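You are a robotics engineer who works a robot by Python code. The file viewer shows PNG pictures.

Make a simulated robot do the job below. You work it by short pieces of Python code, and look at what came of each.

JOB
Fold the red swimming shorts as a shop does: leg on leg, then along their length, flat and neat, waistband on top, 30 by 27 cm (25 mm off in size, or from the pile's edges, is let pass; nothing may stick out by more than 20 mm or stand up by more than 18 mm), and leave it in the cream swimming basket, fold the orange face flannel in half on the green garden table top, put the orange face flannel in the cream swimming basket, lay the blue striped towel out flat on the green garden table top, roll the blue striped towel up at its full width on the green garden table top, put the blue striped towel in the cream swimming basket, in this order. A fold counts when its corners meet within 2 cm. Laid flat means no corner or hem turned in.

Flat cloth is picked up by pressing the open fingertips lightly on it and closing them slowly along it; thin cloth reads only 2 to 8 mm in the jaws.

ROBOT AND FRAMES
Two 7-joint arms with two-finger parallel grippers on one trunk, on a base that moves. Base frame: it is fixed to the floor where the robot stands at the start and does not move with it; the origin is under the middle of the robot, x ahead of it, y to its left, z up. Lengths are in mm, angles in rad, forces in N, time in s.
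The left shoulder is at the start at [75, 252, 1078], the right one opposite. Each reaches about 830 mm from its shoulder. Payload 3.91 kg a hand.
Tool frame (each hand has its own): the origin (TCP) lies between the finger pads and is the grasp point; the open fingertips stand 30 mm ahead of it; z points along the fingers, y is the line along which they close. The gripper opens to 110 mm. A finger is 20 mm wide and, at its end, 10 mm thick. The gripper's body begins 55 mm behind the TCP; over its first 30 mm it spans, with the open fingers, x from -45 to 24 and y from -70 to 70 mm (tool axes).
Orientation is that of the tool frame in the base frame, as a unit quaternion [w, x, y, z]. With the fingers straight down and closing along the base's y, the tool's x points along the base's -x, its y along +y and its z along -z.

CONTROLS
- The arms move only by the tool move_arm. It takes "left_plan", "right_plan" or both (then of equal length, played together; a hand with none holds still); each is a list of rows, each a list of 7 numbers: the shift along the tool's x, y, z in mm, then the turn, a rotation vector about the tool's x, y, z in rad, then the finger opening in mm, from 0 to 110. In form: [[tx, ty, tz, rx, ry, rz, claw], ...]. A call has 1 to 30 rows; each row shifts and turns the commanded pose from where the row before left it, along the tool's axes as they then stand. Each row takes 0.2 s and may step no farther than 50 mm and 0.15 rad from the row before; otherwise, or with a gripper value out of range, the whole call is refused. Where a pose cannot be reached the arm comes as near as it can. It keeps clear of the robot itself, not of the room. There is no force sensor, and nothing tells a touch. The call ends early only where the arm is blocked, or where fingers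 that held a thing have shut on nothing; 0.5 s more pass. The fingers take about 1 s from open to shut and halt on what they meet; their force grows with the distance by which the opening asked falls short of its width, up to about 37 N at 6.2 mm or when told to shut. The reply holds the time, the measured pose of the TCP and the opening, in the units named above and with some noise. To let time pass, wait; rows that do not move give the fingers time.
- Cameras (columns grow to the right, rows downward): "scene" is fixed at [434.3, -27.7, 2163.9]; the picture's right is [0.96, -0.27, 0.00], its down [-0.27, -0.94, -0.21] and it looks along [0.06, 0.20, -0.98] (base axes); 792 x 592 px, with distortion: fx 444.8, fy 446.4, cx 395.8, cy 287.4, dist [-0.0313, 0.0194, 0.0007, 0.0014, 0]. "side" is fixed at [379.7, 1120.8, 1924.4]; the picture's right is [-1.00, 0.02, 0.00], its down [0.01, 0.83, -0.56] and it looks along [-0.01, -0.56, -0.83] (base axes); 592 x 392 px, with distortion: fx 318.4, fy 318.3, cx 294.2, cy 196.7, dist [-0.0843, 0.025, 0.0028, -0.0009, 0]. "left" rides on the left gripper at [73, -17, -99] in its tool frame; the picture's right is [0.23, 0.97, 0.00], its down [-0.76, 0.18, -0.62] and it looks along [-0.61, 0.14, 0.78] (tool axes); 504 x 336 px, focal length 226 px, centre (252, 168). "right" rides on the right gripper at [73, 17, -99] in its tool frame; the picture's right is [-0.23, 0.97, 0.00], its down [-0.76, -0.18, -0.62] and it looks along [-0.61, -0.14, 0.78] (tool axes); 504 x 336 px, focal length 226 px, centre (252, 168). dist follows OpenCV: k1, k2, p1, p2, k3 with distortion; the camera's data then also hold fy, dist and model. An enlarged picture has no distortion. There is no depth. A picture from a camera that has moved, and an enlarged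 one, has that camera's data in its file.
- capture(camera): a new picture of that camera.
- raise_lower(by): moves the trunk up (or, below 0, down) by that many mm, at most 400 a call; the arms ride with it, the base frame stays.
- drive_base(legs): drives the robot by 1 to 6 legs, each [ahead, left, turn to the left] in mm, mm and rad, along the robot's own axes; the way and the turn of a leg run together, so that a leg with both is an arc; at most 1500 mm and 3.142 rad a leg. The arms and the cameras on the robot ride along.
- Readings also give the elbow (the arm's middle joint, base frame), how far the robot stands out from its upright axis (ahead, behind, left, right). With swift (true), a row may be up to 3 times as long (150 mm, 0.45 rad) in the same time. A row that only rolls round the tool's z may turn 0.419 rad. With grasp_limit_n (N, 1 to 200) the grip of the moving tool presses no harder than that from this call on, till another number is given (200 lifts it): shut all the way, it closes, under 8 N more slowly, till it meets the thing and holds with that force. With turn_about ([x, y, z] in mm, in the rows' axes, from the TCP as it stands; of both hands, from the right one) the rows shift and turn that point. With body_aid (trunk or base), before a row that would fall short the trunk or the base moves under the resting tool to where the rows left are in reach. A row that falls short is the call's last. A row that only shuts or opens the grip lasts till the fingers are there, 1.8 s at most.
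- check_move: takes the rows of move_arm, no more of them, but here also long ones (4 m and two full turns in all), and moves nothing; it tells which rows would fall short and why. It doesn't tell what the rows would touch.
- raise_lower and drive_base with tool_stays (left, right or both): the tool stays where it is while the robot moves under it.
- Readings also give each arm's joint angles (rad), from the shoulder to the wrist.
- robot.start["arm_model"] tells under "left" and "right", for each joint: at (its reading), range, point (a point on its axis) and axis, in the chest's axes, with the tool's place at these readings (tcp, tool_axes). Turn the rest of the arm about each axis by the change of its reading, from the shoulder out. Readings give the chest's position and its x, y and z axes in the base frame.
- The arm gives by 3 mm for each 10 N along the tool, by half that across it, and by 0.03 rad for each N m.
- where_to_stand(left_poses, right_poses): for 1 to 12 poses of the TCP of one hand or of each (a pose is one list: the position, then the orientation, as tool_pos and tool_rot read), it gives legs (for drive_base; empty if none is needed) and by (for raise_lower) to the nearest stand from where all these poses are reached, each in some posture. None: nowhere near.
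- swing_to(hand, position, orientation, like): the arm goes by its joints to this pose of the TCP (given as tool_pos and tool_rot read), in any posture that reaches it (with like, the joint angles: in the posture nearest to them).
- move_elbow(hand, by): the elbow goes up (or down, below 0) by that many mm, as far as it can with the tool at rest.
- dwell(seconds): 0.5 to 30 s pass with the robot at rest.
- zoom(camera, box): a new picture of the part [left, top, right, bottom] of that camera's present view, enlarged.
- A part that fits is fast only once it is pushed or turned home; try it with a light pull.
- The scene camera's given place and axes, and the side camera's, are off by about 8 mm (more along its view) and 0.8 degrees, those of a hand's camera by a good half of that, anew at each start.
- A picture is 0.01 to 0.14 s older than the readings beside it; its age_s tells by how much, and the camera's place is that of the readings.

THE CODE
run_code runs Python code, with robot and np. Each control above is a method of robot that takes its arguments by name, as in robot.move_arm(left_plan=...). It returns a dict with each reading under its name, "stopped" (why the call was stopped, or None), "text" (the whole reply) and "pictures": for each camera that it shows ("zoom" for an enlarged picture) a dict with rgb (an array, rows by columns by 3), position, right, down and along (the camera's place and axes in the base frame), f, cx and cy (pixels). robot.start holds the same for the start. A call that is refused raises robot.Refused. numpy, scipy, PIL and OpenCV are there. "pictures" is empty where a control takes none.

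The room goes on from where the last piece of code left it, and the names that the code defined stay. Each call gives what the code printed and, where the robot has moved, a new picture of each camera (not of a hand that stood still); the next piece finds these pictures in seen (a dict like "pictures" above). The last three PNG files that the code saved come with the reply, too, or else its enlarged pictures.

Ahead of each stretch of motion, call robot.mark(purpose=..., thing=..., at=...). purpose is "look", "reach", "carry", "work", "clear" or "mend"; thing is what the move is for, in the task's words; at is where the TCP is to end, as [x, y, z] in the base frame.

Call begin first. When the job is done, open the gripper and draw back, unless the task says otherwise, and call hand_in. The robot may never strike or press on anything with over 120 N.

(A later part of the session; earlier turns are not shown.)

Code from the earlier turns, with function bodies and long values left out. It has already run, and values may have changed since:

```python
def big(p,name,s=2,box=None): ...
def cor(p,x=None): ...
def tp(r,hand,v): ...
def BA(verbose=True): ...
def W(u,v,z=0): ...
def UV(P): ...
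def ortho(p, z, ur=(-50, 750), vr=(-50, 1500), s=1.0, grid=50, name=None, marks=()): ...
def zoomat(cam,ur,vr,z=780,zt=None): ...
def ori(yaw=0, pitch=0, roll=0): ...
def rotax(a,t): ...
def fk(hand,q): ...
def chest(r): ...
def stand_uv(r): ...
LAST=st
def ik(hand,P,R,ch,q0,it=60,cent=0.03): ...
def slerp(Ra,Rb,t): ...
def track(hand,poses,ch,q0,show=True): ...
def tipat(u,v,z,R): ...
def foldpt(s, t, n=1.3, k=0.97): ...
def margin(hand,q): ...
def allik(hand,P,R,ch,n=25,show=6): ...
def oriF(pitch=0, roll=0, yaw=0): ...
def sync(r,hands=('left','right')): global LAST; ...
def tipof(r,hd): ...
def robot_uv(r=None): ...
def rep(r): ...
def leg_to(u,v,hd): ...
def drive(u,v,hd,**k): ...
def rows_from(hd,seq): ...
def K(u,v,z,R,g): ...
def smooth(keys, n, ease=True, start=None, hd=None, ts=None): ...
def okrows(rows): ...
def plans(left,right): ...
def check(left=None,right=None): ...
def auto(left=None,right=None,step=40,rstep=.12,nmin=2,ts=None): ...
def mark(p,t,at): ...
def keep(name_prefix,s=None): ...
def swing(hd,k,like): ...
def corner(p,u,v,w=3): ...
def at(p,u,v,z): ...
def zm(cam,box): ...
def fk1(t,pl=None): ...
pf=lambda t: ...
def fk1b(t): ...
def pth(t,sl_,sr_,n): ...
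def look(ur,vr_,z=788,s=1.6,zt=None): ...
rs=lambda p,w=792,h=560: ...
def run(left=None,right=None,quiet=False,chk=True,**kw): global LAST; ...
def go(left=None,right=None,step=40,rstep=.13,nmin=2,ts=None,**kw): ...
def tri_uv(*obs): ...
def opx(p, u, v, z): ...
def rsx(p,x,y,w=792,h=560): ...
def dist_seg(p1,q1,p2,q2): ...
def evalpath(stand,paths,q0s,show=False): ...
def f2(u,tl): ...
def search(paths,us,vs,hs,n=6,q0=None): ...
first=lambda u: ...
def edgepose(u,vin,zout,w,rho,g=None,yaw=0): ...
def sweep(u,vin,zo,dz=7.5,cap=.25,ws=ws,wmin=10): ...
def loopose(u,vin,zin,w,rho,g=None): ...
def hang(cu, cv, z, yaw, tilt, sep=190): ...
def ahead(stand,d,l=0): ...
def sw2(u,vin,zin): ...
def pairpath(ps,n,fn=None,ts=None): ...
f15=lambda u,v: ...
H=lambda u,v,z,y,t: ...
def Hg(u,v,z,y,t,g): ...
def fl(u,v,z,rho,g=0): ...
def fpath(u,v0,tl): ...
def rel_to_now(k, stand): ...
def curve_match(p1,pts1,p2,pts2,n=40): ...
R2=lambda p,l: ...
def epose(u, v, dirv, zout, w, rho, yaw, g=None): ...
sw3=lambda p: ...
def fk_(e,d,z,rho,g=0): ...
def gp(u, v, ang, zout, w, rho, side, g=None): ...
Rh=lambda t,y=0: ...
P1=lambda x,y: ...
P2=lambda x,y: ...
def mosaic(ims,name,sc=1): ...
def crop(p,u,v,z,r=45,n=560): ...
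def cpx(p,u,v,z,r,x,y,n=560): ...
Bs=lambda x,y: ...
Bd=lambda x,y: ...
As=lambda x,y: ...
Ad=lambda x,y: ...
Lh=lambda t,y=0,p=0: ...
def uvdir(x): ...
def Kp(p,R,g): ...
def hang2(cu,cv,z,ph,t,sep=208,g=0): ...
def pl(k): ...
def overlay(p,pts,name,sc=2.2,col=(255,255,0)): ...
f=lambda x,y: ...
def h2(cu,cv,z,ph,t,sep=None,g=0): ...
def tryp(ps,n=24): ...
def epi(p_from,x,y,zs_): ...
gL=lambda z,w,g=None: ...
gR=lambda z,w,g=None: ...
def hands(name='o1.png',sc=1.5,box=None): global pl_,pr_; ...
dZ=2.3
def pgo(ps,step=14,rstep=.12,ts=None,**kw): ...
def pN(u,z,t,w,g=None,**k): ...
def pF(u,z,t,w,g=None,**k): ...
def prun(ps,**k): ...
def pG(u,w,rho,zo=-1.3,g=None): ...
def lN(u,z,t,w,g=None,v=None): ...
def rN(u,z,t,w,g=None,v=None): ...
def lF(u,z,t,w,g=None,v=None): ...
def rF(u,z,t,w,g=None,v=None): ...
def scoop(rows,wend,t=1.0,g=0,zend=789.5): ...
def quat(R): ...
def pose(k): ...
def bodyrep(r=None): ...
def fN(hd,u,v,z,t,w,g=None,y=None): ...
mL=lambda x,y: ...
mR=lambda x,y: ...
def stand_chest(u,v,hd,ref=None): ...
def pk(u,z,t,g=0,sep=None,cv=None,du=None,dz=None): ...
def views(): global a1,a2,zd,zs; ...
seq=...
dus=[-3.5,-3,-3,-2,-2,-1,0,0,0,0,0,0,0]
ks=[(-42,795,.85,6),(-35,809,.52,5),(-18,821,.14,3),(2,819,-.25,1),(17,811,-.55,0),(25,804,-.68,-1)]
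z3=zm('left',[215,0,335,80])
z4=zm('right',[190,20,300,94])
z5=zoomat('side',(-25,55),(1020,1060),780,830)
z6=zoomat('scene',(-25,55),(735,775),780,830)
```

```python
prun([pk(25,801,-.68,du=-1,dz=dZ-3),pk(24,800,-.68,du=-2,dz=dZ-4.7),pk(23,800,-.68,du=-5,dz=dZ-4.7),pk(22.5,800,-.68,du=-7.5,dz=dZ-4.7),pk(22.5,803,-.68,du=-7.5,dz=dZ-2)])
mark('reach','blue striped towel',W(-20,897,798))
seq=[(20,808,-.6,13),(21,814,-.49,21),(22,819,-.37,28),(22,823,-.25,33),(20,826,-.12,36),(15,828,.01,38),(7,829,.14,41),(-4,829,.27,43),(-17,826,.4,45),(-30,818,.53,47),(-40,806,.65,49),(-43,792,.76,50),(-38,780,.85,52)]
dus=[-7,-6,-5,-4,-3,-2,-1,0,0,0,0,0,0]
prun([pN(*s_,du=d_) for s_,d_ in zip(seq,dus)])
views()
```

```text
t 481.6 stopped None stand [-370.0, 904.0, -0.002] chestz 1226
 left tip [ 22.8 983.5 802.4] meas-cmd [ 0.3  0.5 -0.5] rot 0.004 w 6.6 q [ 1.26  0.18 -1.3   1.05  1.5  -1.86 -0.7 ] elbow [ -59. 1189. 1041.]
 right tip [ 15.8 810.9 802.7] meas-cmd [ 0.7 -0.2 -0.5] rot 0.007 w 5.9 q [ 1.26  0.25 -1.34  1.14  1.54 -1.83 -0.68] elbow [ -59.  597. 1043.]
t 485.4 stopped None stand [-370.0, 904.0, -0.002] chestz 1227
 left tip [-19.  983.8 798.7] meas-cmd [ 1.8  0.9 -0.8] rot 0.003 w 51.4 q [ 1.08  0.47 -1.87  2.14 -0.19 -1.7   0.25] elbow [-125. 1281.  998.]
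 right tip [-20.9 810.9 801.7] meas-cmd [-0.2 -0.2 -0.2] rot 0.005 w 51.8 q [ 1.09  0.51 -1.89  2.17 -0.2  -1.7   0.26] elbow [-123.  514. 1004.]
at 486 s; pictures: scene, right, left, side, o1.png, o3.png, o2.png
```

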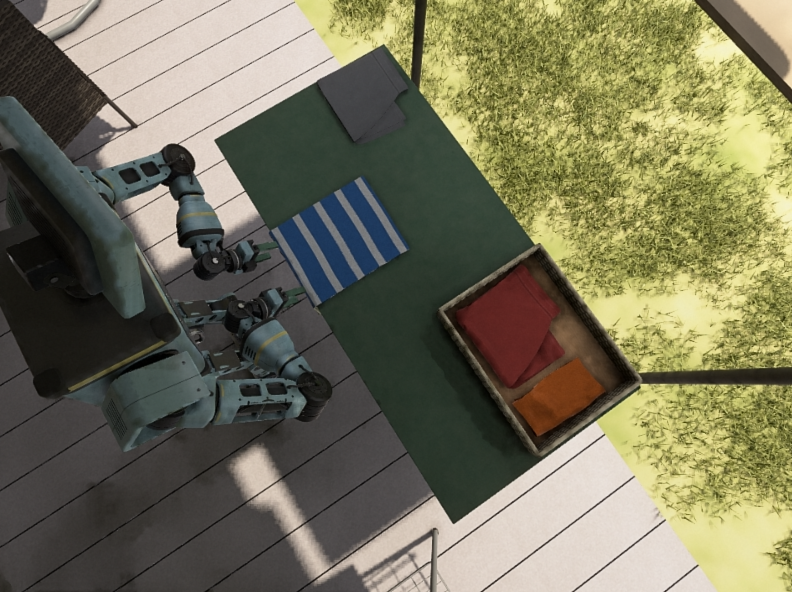

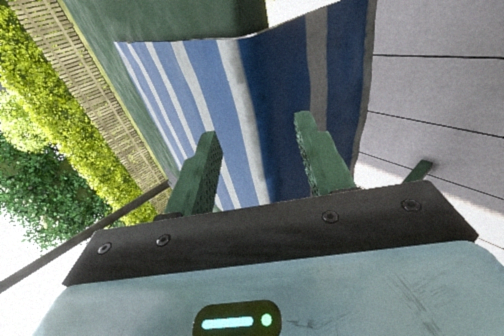

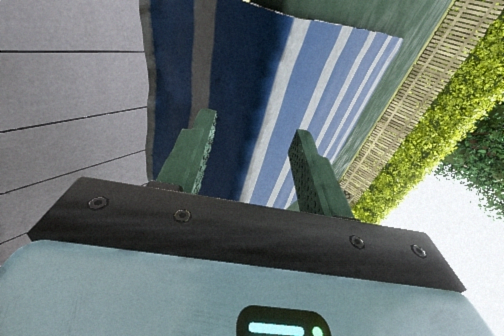

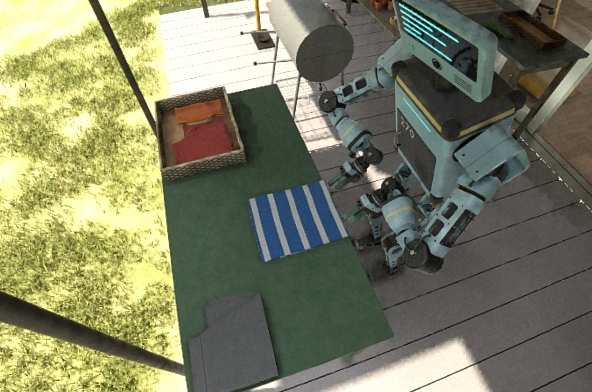

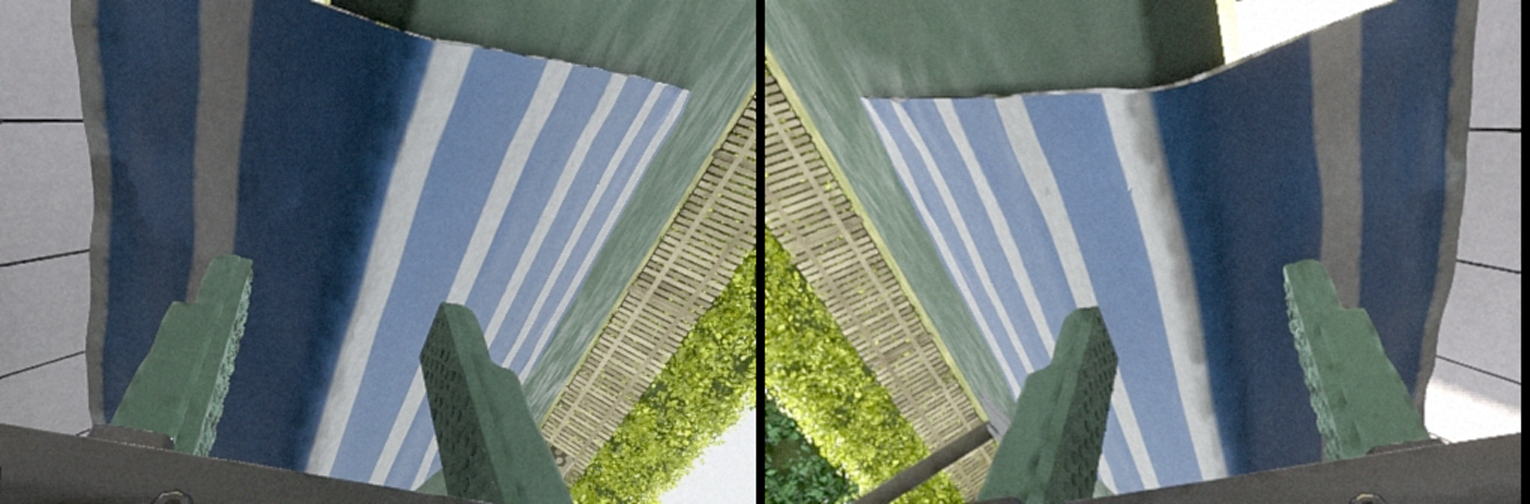

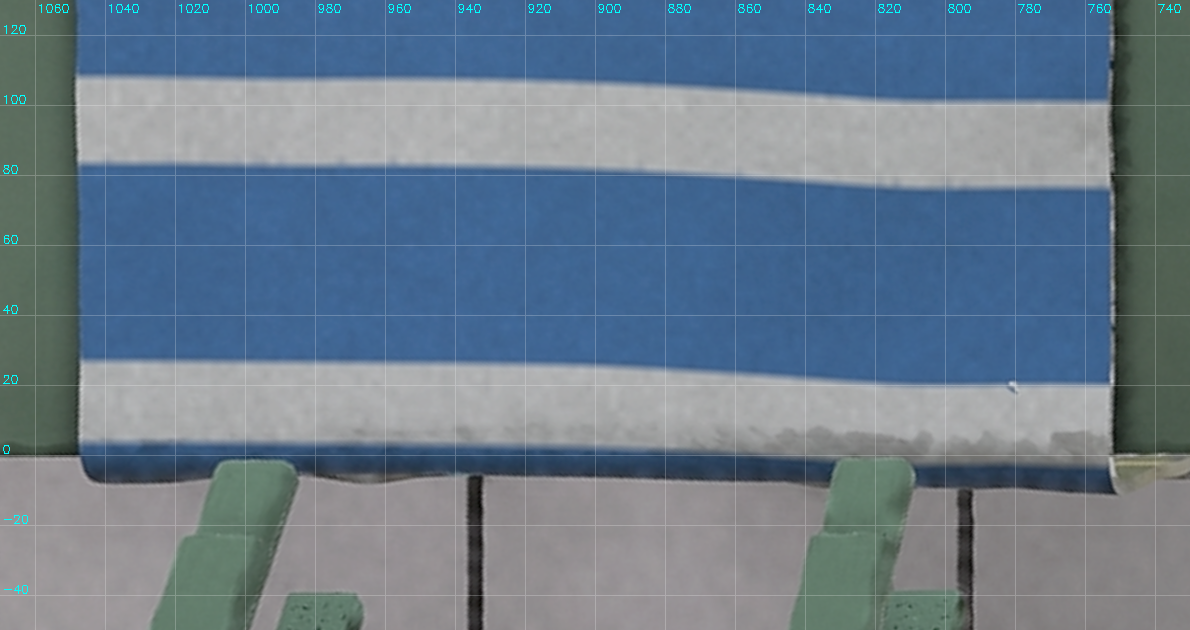

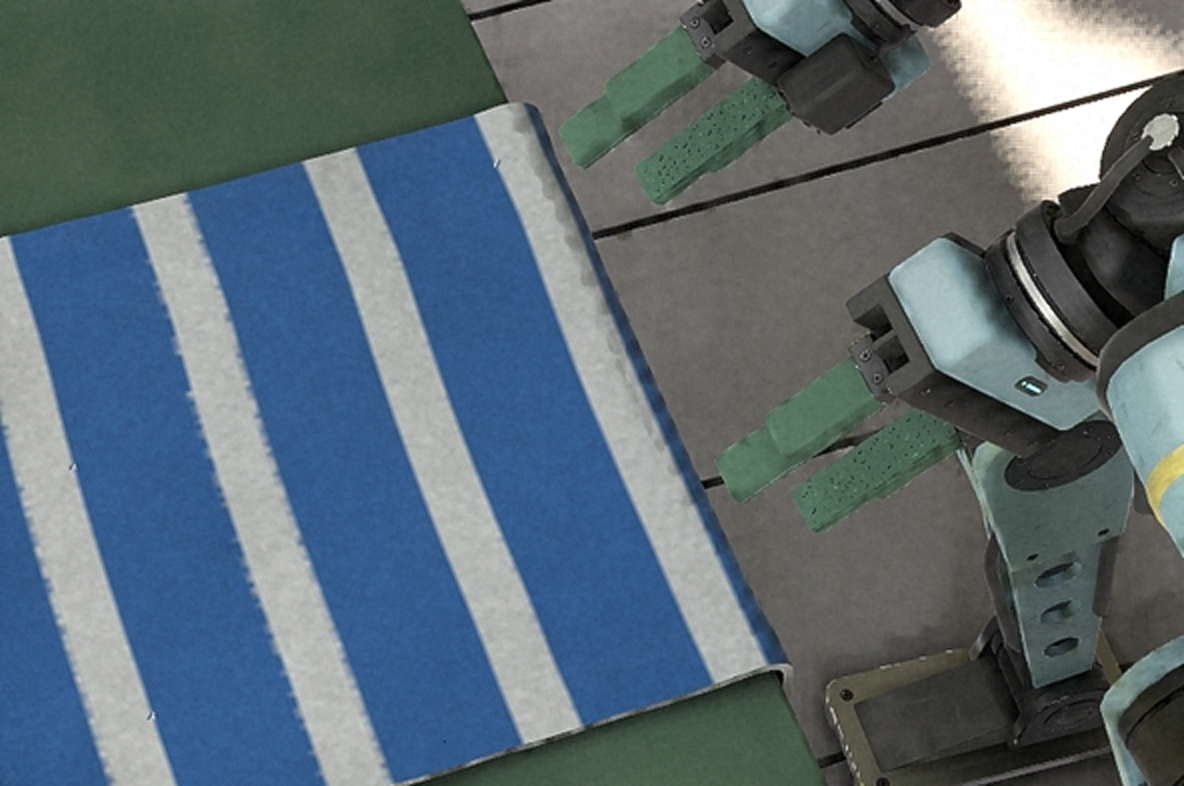

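```python
zs=zoomat('scene',(-40,420),(700,1090),780,830);ortho(zs,783,(250,420),(700,1090),2.5,name='o3.png')
mark('mend','blue striped towel',W(340,900,800))
SEP=200;CV=900
pgo([pk(-5,830,.85,g=35,sep=178,cv=898),pk(90,845,.85,g=15,sep=190),pk(208,822,.9,g=0)],step=34,ts=[.2,.55,1])
r=robot.drive_base(legs=[[132.,0.,0.]]);sync(r);rep(r)
a1,a2=hands()
```

```text
t 489.1 stopped None stand [-370.0, 904.0, -0.002] chestz 1227
 left tip [ 208.9 1001.3  820.5] meas-cmd [ 0.9  1.2 -1.4] rot 0.006 w 0.0 q [ 1.32  0.44 -1.68  1.62  0.1  -1.17  0.05] elbow [ -71. 1272. 1059.]
 right tip [208.7 799.8 824.3] meas-cmd [ 0.8 -0.1  0.1] rot 0.000 w 0.0 q [ 1.32  0.47 -1.68  1.65  0.1  -1.17  0.06] elbow [ -70.  528. 1062.]
t 490.9 stopped None stand [-238.0, 901.0, 0.008] chestz 1227
 left tip [ 341.4 1002.9  821.7] meas-cmd [0. 0. 0.] rot 0.000 w 0.0 q [ 1.32  0.44 -1.68  1.62  0.1  -1.17  0.06] elbow [  60. 1273. 1059.]
 right tip [340.5 801.4 824.5] meas-cmd [0. 0. 0.] rot 0.000 w 0.0 q [ 1.32  0.47 -1.68  1.65  0.1  -1.17  0.06] elbow [  63.  529. 1062.]
at 491 s; pictures: scene, right, left, side, o3.png, o1.png
```

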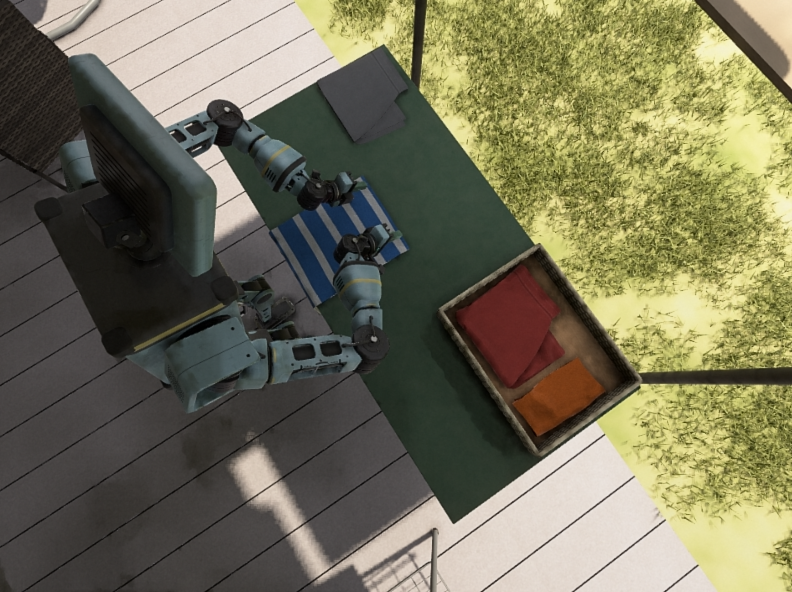

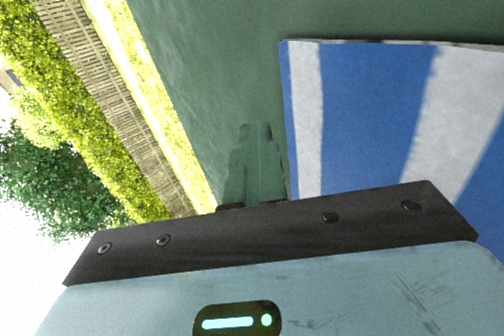

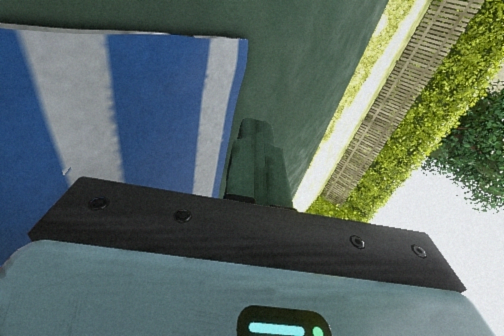

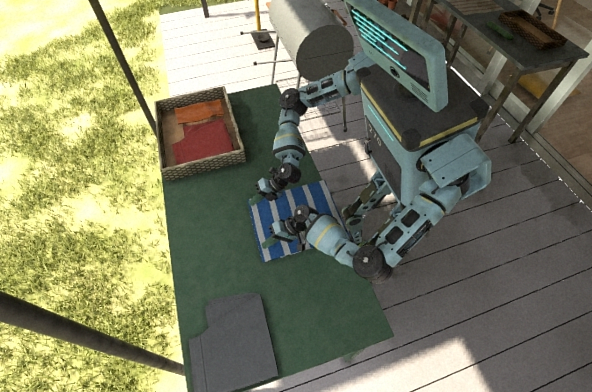

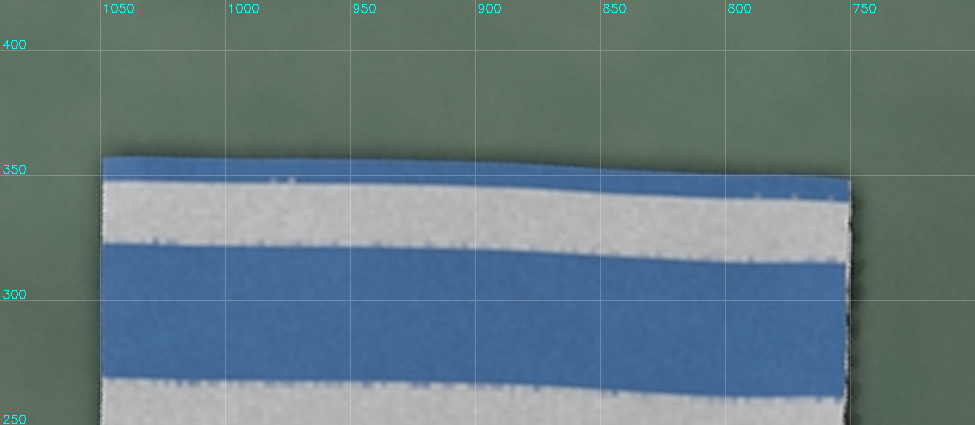

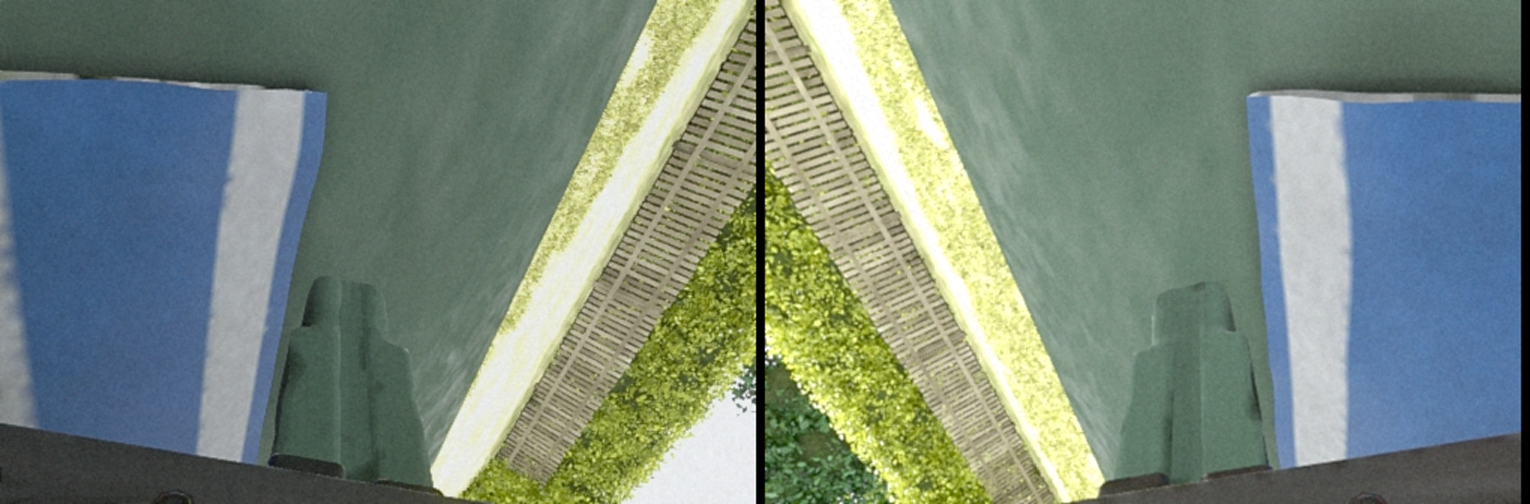

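```python
prun([pk(344,812,.9,du=-4),pk(346,801,.9,du=-7),pk(347,795,.9,du=-7),pk(347,791.3,.9,du=-7),pk(347,791.3,.9,du=-7)])
a1,a2=hands()
ps=[pk(347+x,791.3,.9,du=-7+7*x/130) for x in (8,22,40,60,80,98,113,124,130)]
print(robot.check_move(**plans([p[0] for p in ps],[p[1] for p in ps]))['text'])
```

```text
t 492.0 stopped None stand [-237.0, 901.0, 0.008] chestz 1227
 left tip [347.6 999.7 793.2] meas-cmd [ 0.5 -0.3  1.8] rot 0.006 w 0.0 q [ 1.27  0.4  -1.68  1.52  0.05 -1.11  0.08] elbow [  57. 1259. 1045.]
 right tip [340.7 800.3 794.2] meas-cmd [0.6 0.2 0.6] rot 0.004 w 0.0 q [ 1.27  0.44 -1.69  1.57  0.04 -1.12  0.09] elbow [  57.  537. 1047.]
every row is in reach
at 492 s; pictures: scene, right, left, side, o1.png
```

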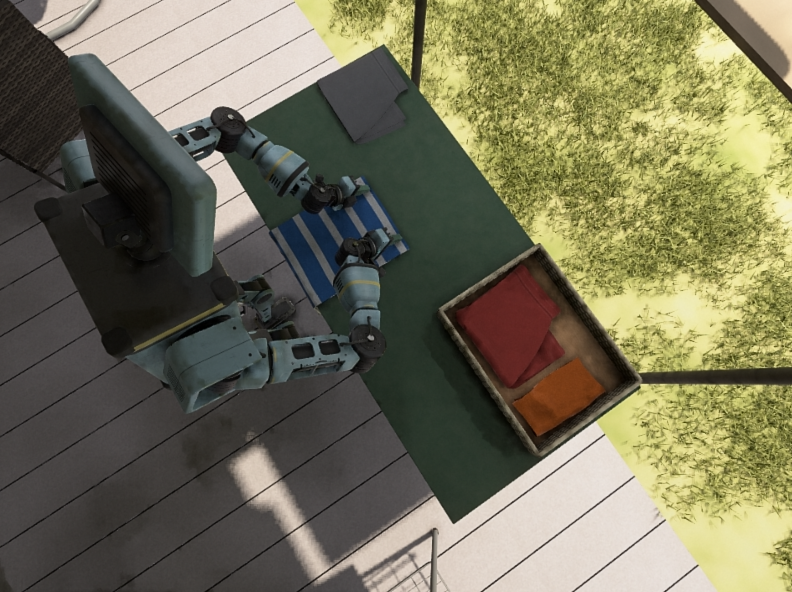

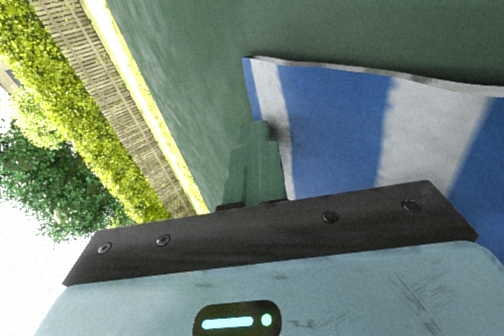

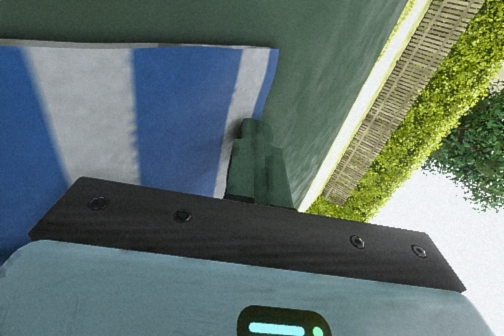

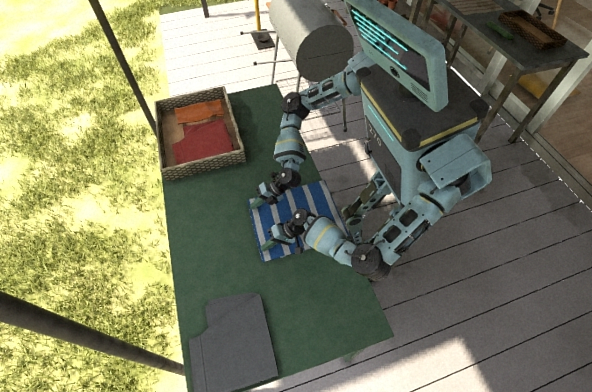

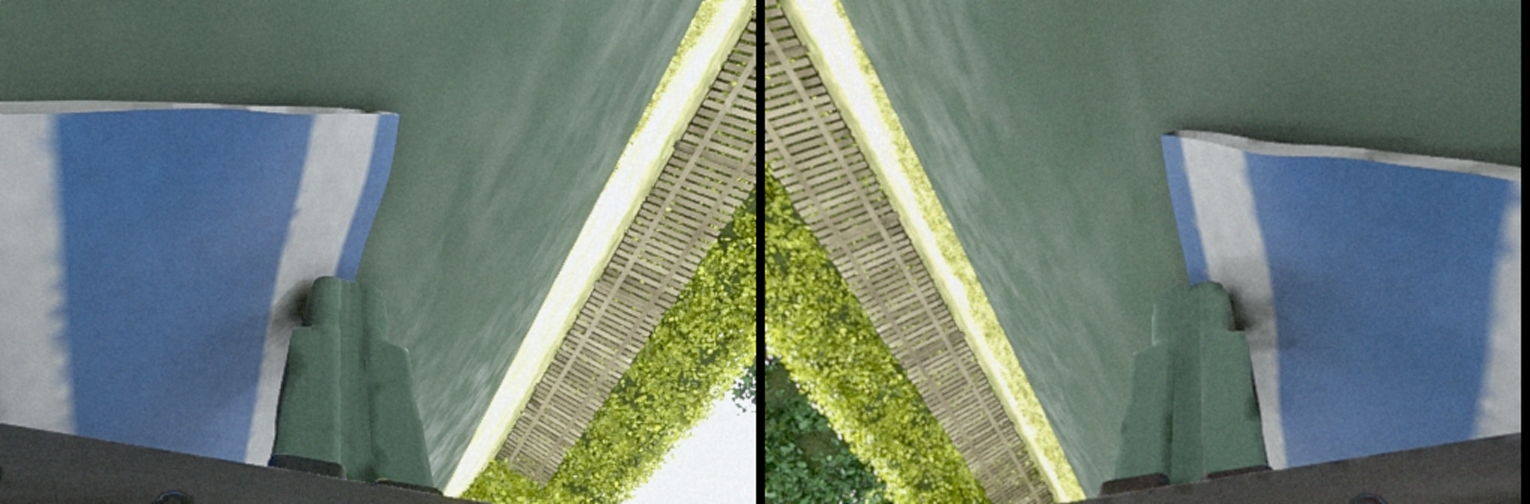

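```python
ps=[pk(347+x,791.5,.9,du=-7+7*x/130,dz=dZ-1.2) for x in (6,18,34,52,71,90,106,118,126,130)]
prun(ps)
zs=zoomat('scene',(-40,540),(700,1090),780,830);ortho(zs,783,(-40,540),(700,1090),1.6,name='o3.png')
big(zoomat('side',(-40,560),(700,1090),780,830),'o2.png',2)
```

```text
t 494.4 stopped None stand [-237.0, 901.0, 0.008] chestz 1227
 left tip [476.9 999.3 794.3] meas-cmd [-0.2 -0.7  2.7] rot 0.006 w 0.0 q [ 1.36  0.14 -1.65  0.84  0.26 -0.7  -0.13] elbow [  87. 1173. 1063.]
 right tip [476.8 799.8 792.6] meas-cmd [-0.2 -0.3 -0. ] rot 0.006 w 0.0 q [ 1.36  0.18 -1.64  0.87  0.26 -0.7  -0.12] elbow [  88.  624. 1063.]
at 494 s; pictures: scene, right, left, side, o3.png, o2.png
```

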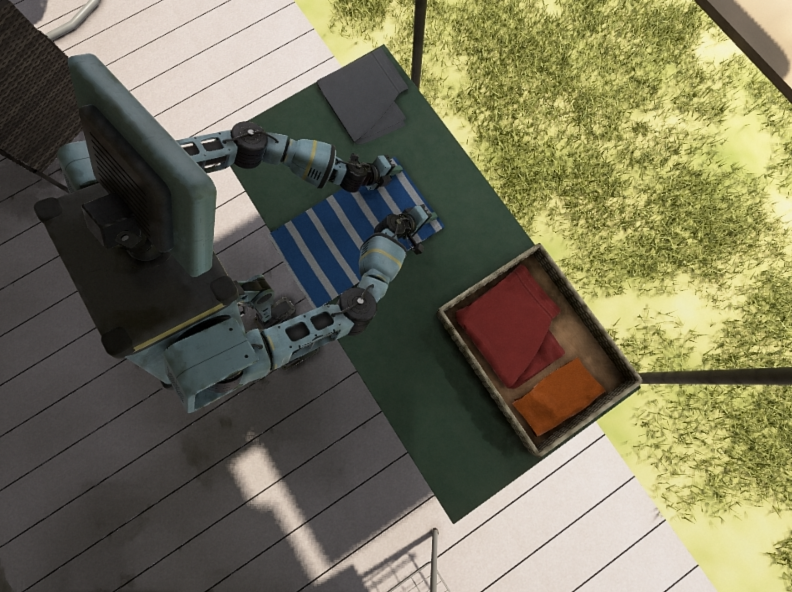

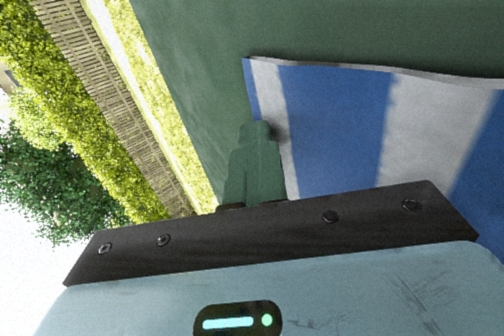

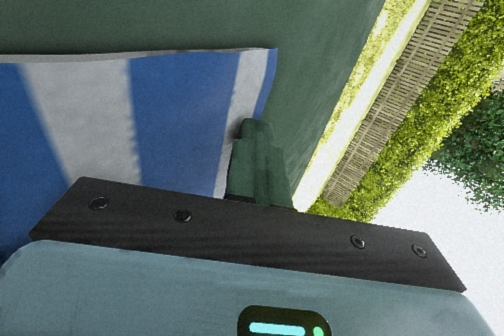

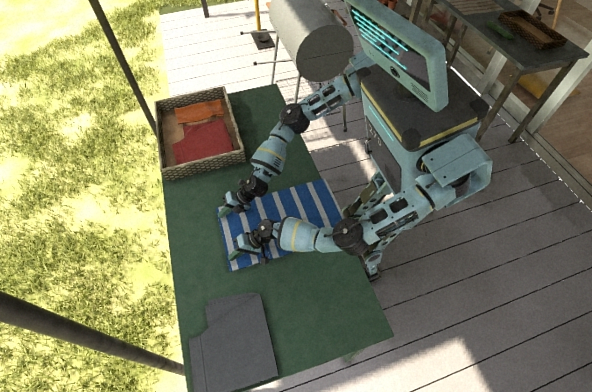

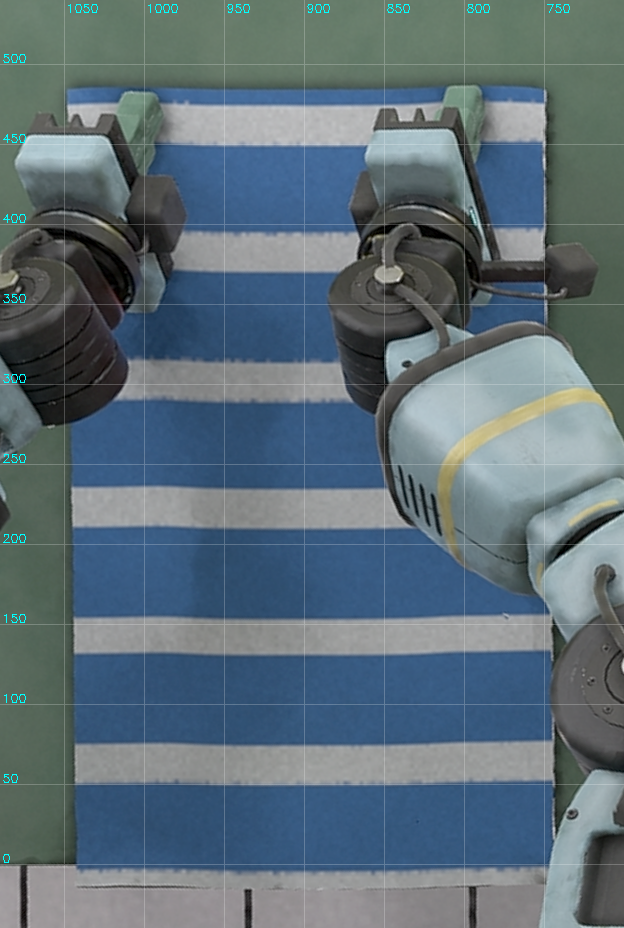

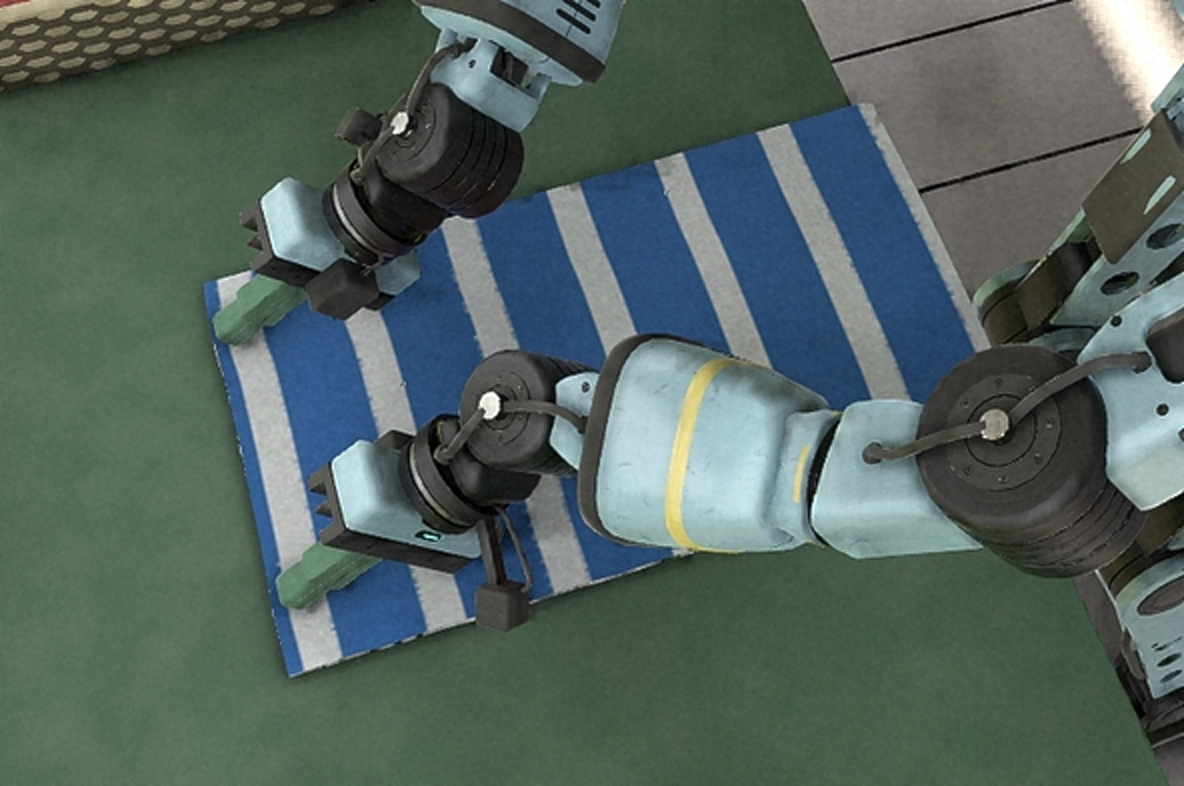

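```python
mark('reach','blue striped towel',W(0,893,788))
CV=893;vL,vR=CV+SEP/2,CV-SEP/2
pgo([pk(472,818,.9,g=4,cv=900),pk(400,845,.88,g=20,cv=899),pk(190,848,.85,g=36,cv=896),pk(105,828,.85,g=40,cv=894)],step=42,ts=[.1,.3,.75,1])
r=robot.drive_base(legs=[[-133.,0.,0.]]);sync(r);rep(r)
prun([pN(-42,803,.85,40),pN(-41,788,.85,40),pN(-35,776,.85,40)])
views()
```

```text
t 498.0 stopped None stand [-237.0, 901.0, 0.008] chestz 1227
 left tip [104.9 994.  828.2] meas-cmd [-0.1  0.1  0.2] rot 0.003 w 40.2 q [ 1.13  0.5  -1.89  2.25 -0.16 -1.76  0.25] elbow [  16. 1291. 1013.]
 right tip [105.8 793.9 830.3] meas-cmd [ 0.9 -0.2  0. ] rot 0.005 w 39.9 q [ 1.13  0.58 -1.89  2.3  -0.18 -1.74  0.24] elbow [  11.  495. 1019.]
t 499.7 stopped None stand [-372.0, 903.0, 0.005] chestz 1227
 left tip [-28.6 993.4 828.2] meas-cmd [0. 0. 0.] rot 0.000 w 40.2 q [ 1.13  0.5  -1.89  2.25 -0.15 -1.76  0.25] elbow [-118. 1291. 1013.]
 right tip [-28.5 793.2 830.4] meas-cmd [0. 0. 0.] rot 0.000 w 39.9 q [ 1.13  0.58 -1.89  2.3  -0.17 -1.74  0.24] elbow [-122.  495. 1019.]
t 500.8 stopped None stand [-373.0, 903.0, 0.005] chestz 1227
 left tip [-21.9 993.  791. ] meas-cmd [-0.1  0.1 -0. ] rot 0.004 w 40.2 q [ 1.09  0.49 -1.91  2.13 -0.2  -1.67  0.28] elbow [-126. 1289. 1003.]
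 right tip [-21.2 792.5 792.4] meas-cmd [ 0.7 -0.6 -0.8] rot 0.005 w 39.9 q [ 1.09  0.57 -1.9   2.17 -0.22 -1.64  0.28] elbow [-131.  497. 1009.]
at 501 s; pictures: scene, right, left, side, o1.png, o3.png, o2.png
```

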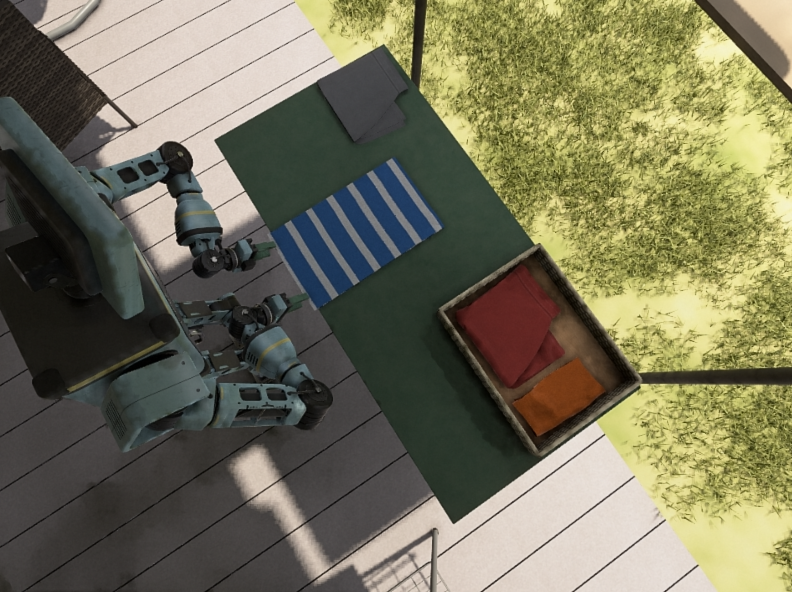

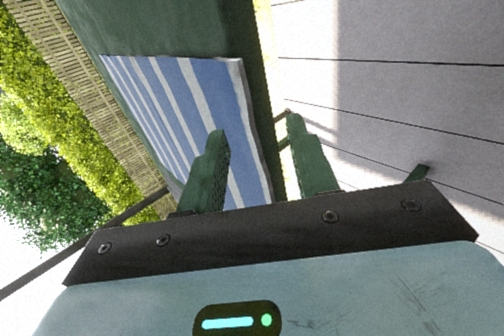

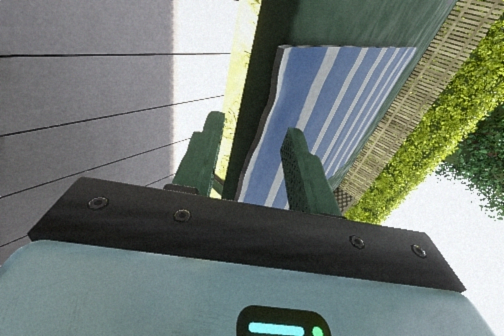

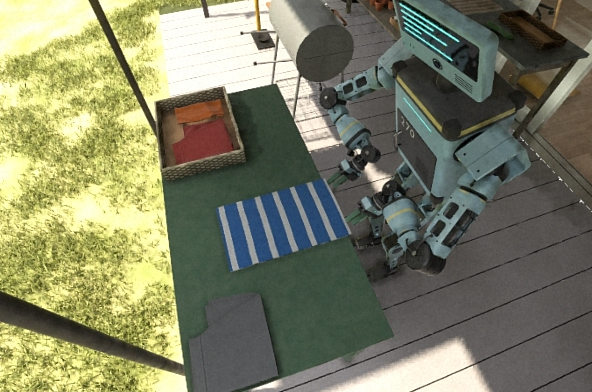

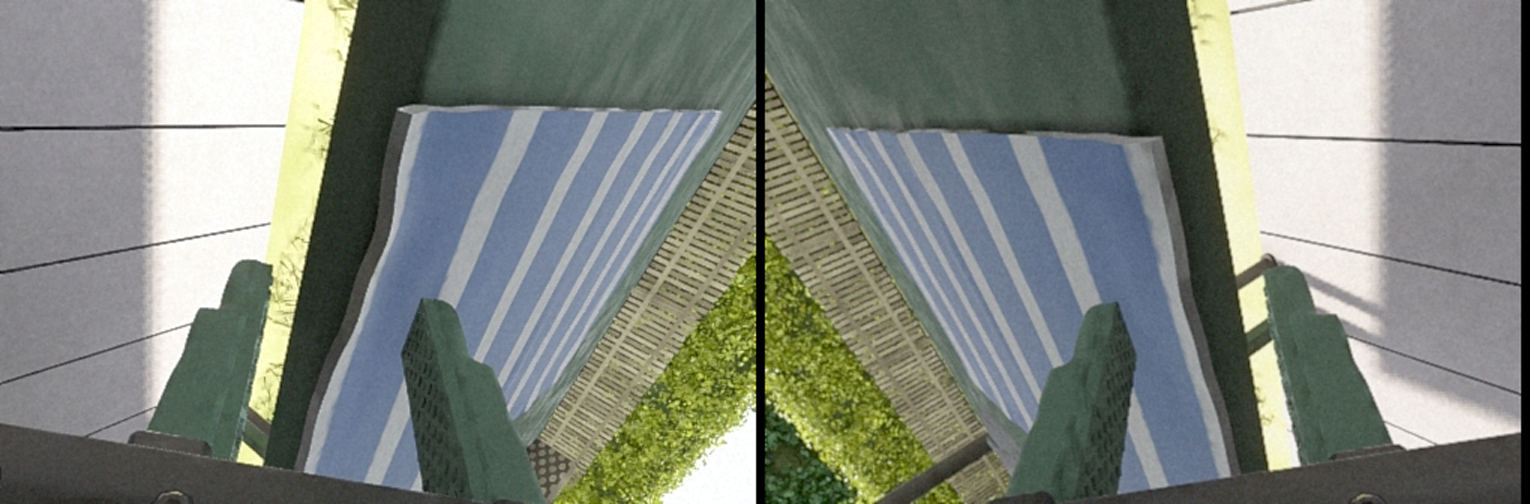

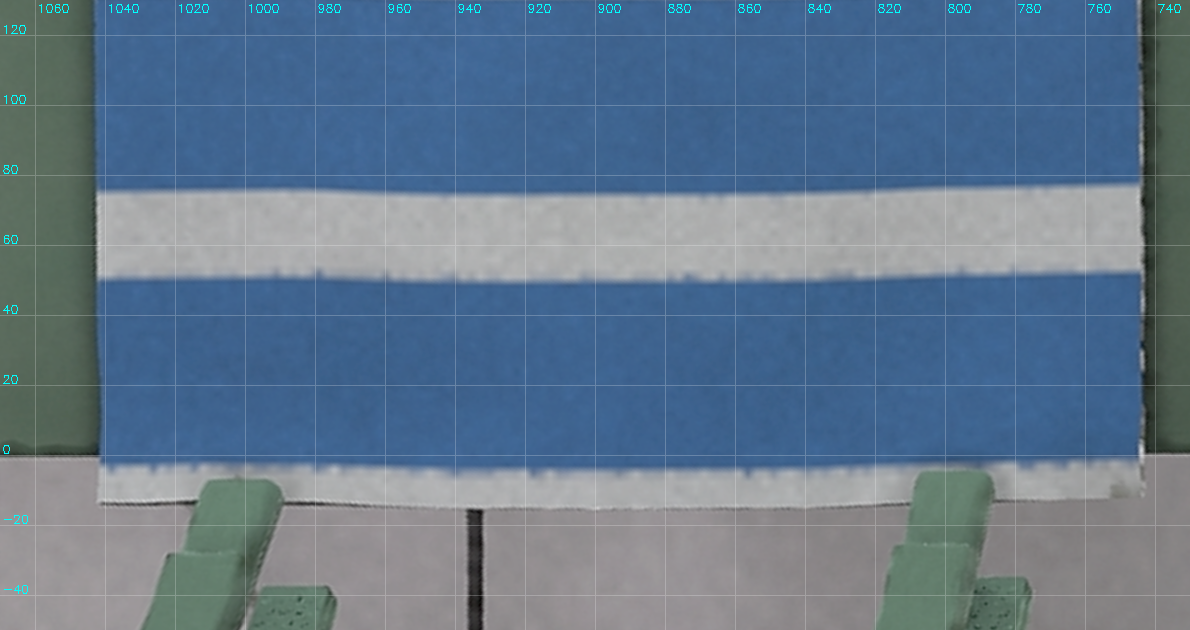

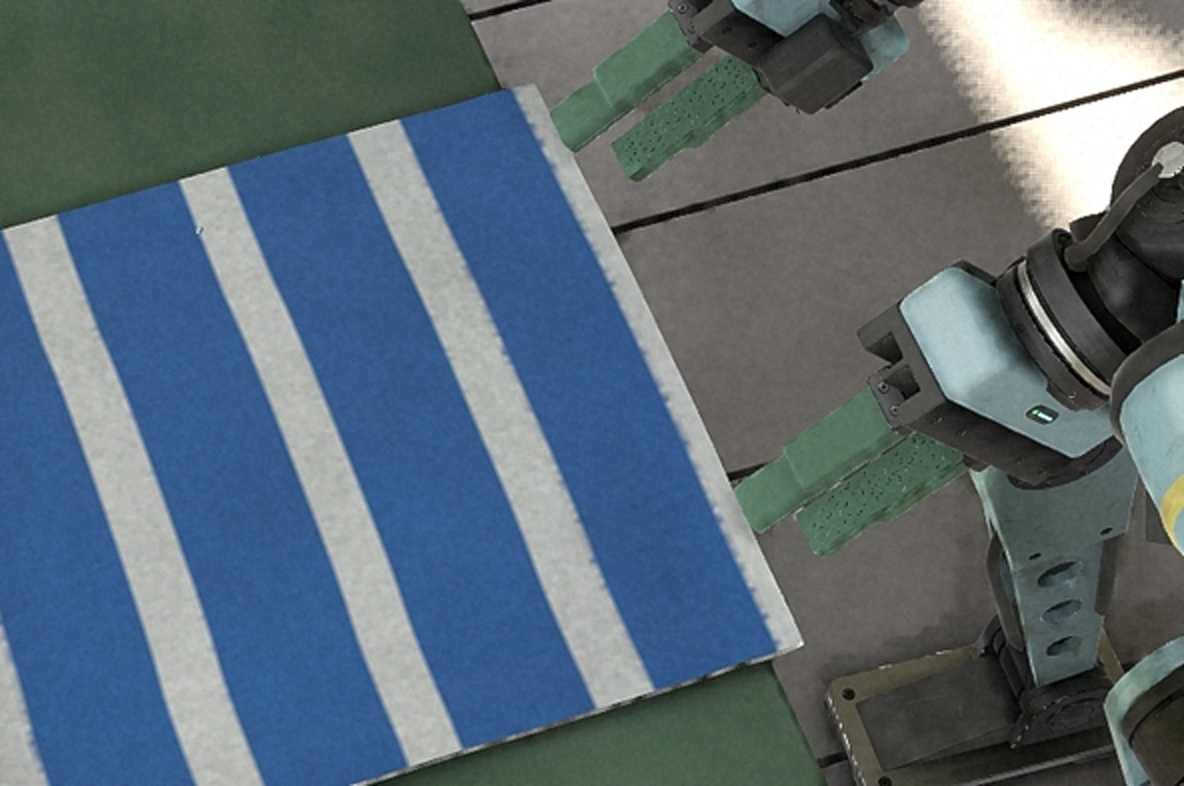

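```python
rows=[(-21,770,.85,39),(-7,769,.85,36),(-3,774,.85,28),(-2.5,779.5,.85,19),(-2,783.5,.85,10)]
run([lN(*x) for x in rows]+[lN(-1.5,785.5,.85,3,0)]*2,[rN(x[0]-.5,x[1]+dZ,x[2],x[3]) for x in rows]+[rN(-2,785.5+dZ,.85,3,0)]*2)
assert min(LAST['left_gripper_width'],LAST['right_gripper_width'])>1.5
mark('work','blue striped towel',W(42,893,796))
pgo([pk(-21,793,.7),pk(-13,808,.4),pk(5,817,.08),pk(25,814,-.22),pk(38,804,-.45),pk(42,796,-.55)],step=16,rstep=.135,ts=[.18,.36,.55,.74,.88,1])
views()
```

```text
t 502.6 stopped None stand [-373.0, 903.0, 0.005] chestz 1227
 left tip [-8.000e-01  9.929e+02  7.860e+02] meas-cmd [-0.3 -0.1 -0.6] rot 0.003 w 3.1 q [ 1.12  0.49 -1.9   2.08 -0.16 -1.61  0.28] elbow [-120. 1288. 1009.]
 right tip [-7.000e-01  7.930e+02  7.887e+02] meas-cmd [ 0.3 -0.  -0.3] rot 0.004 w 2.8 q [ 1.12  0.56 -1.89  2.13 -0.19 -1.6   0.28] elbow [-125.  499. 1015.]
t 506.4 stopped None stand [-373.0, 903.0, 0.005] chestz 1227
 left tip [ 41.5 992.2 795.7] meas-cmd [-0.5 -0.6 -0.3] rot 0.007 w 2.8 q [ 1.32  0.24 -1.41  1.11  1.52 -1.73 -0.7 ] elbow [ -55. 1206. 1058.]
 right tip [ 41.9 793.1 798.3] meas-cmd [-0.2  0.1  0. ] rot 0.005 w 2.8 q [ 1.33  0.31 -1.44  1.18  1.54 -1.71 -0.7 ] elbow [ -53.  580. 1064.]
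at 506 s; pictures: scene, right, left, side, o1.png, o3.png, o2.png
```

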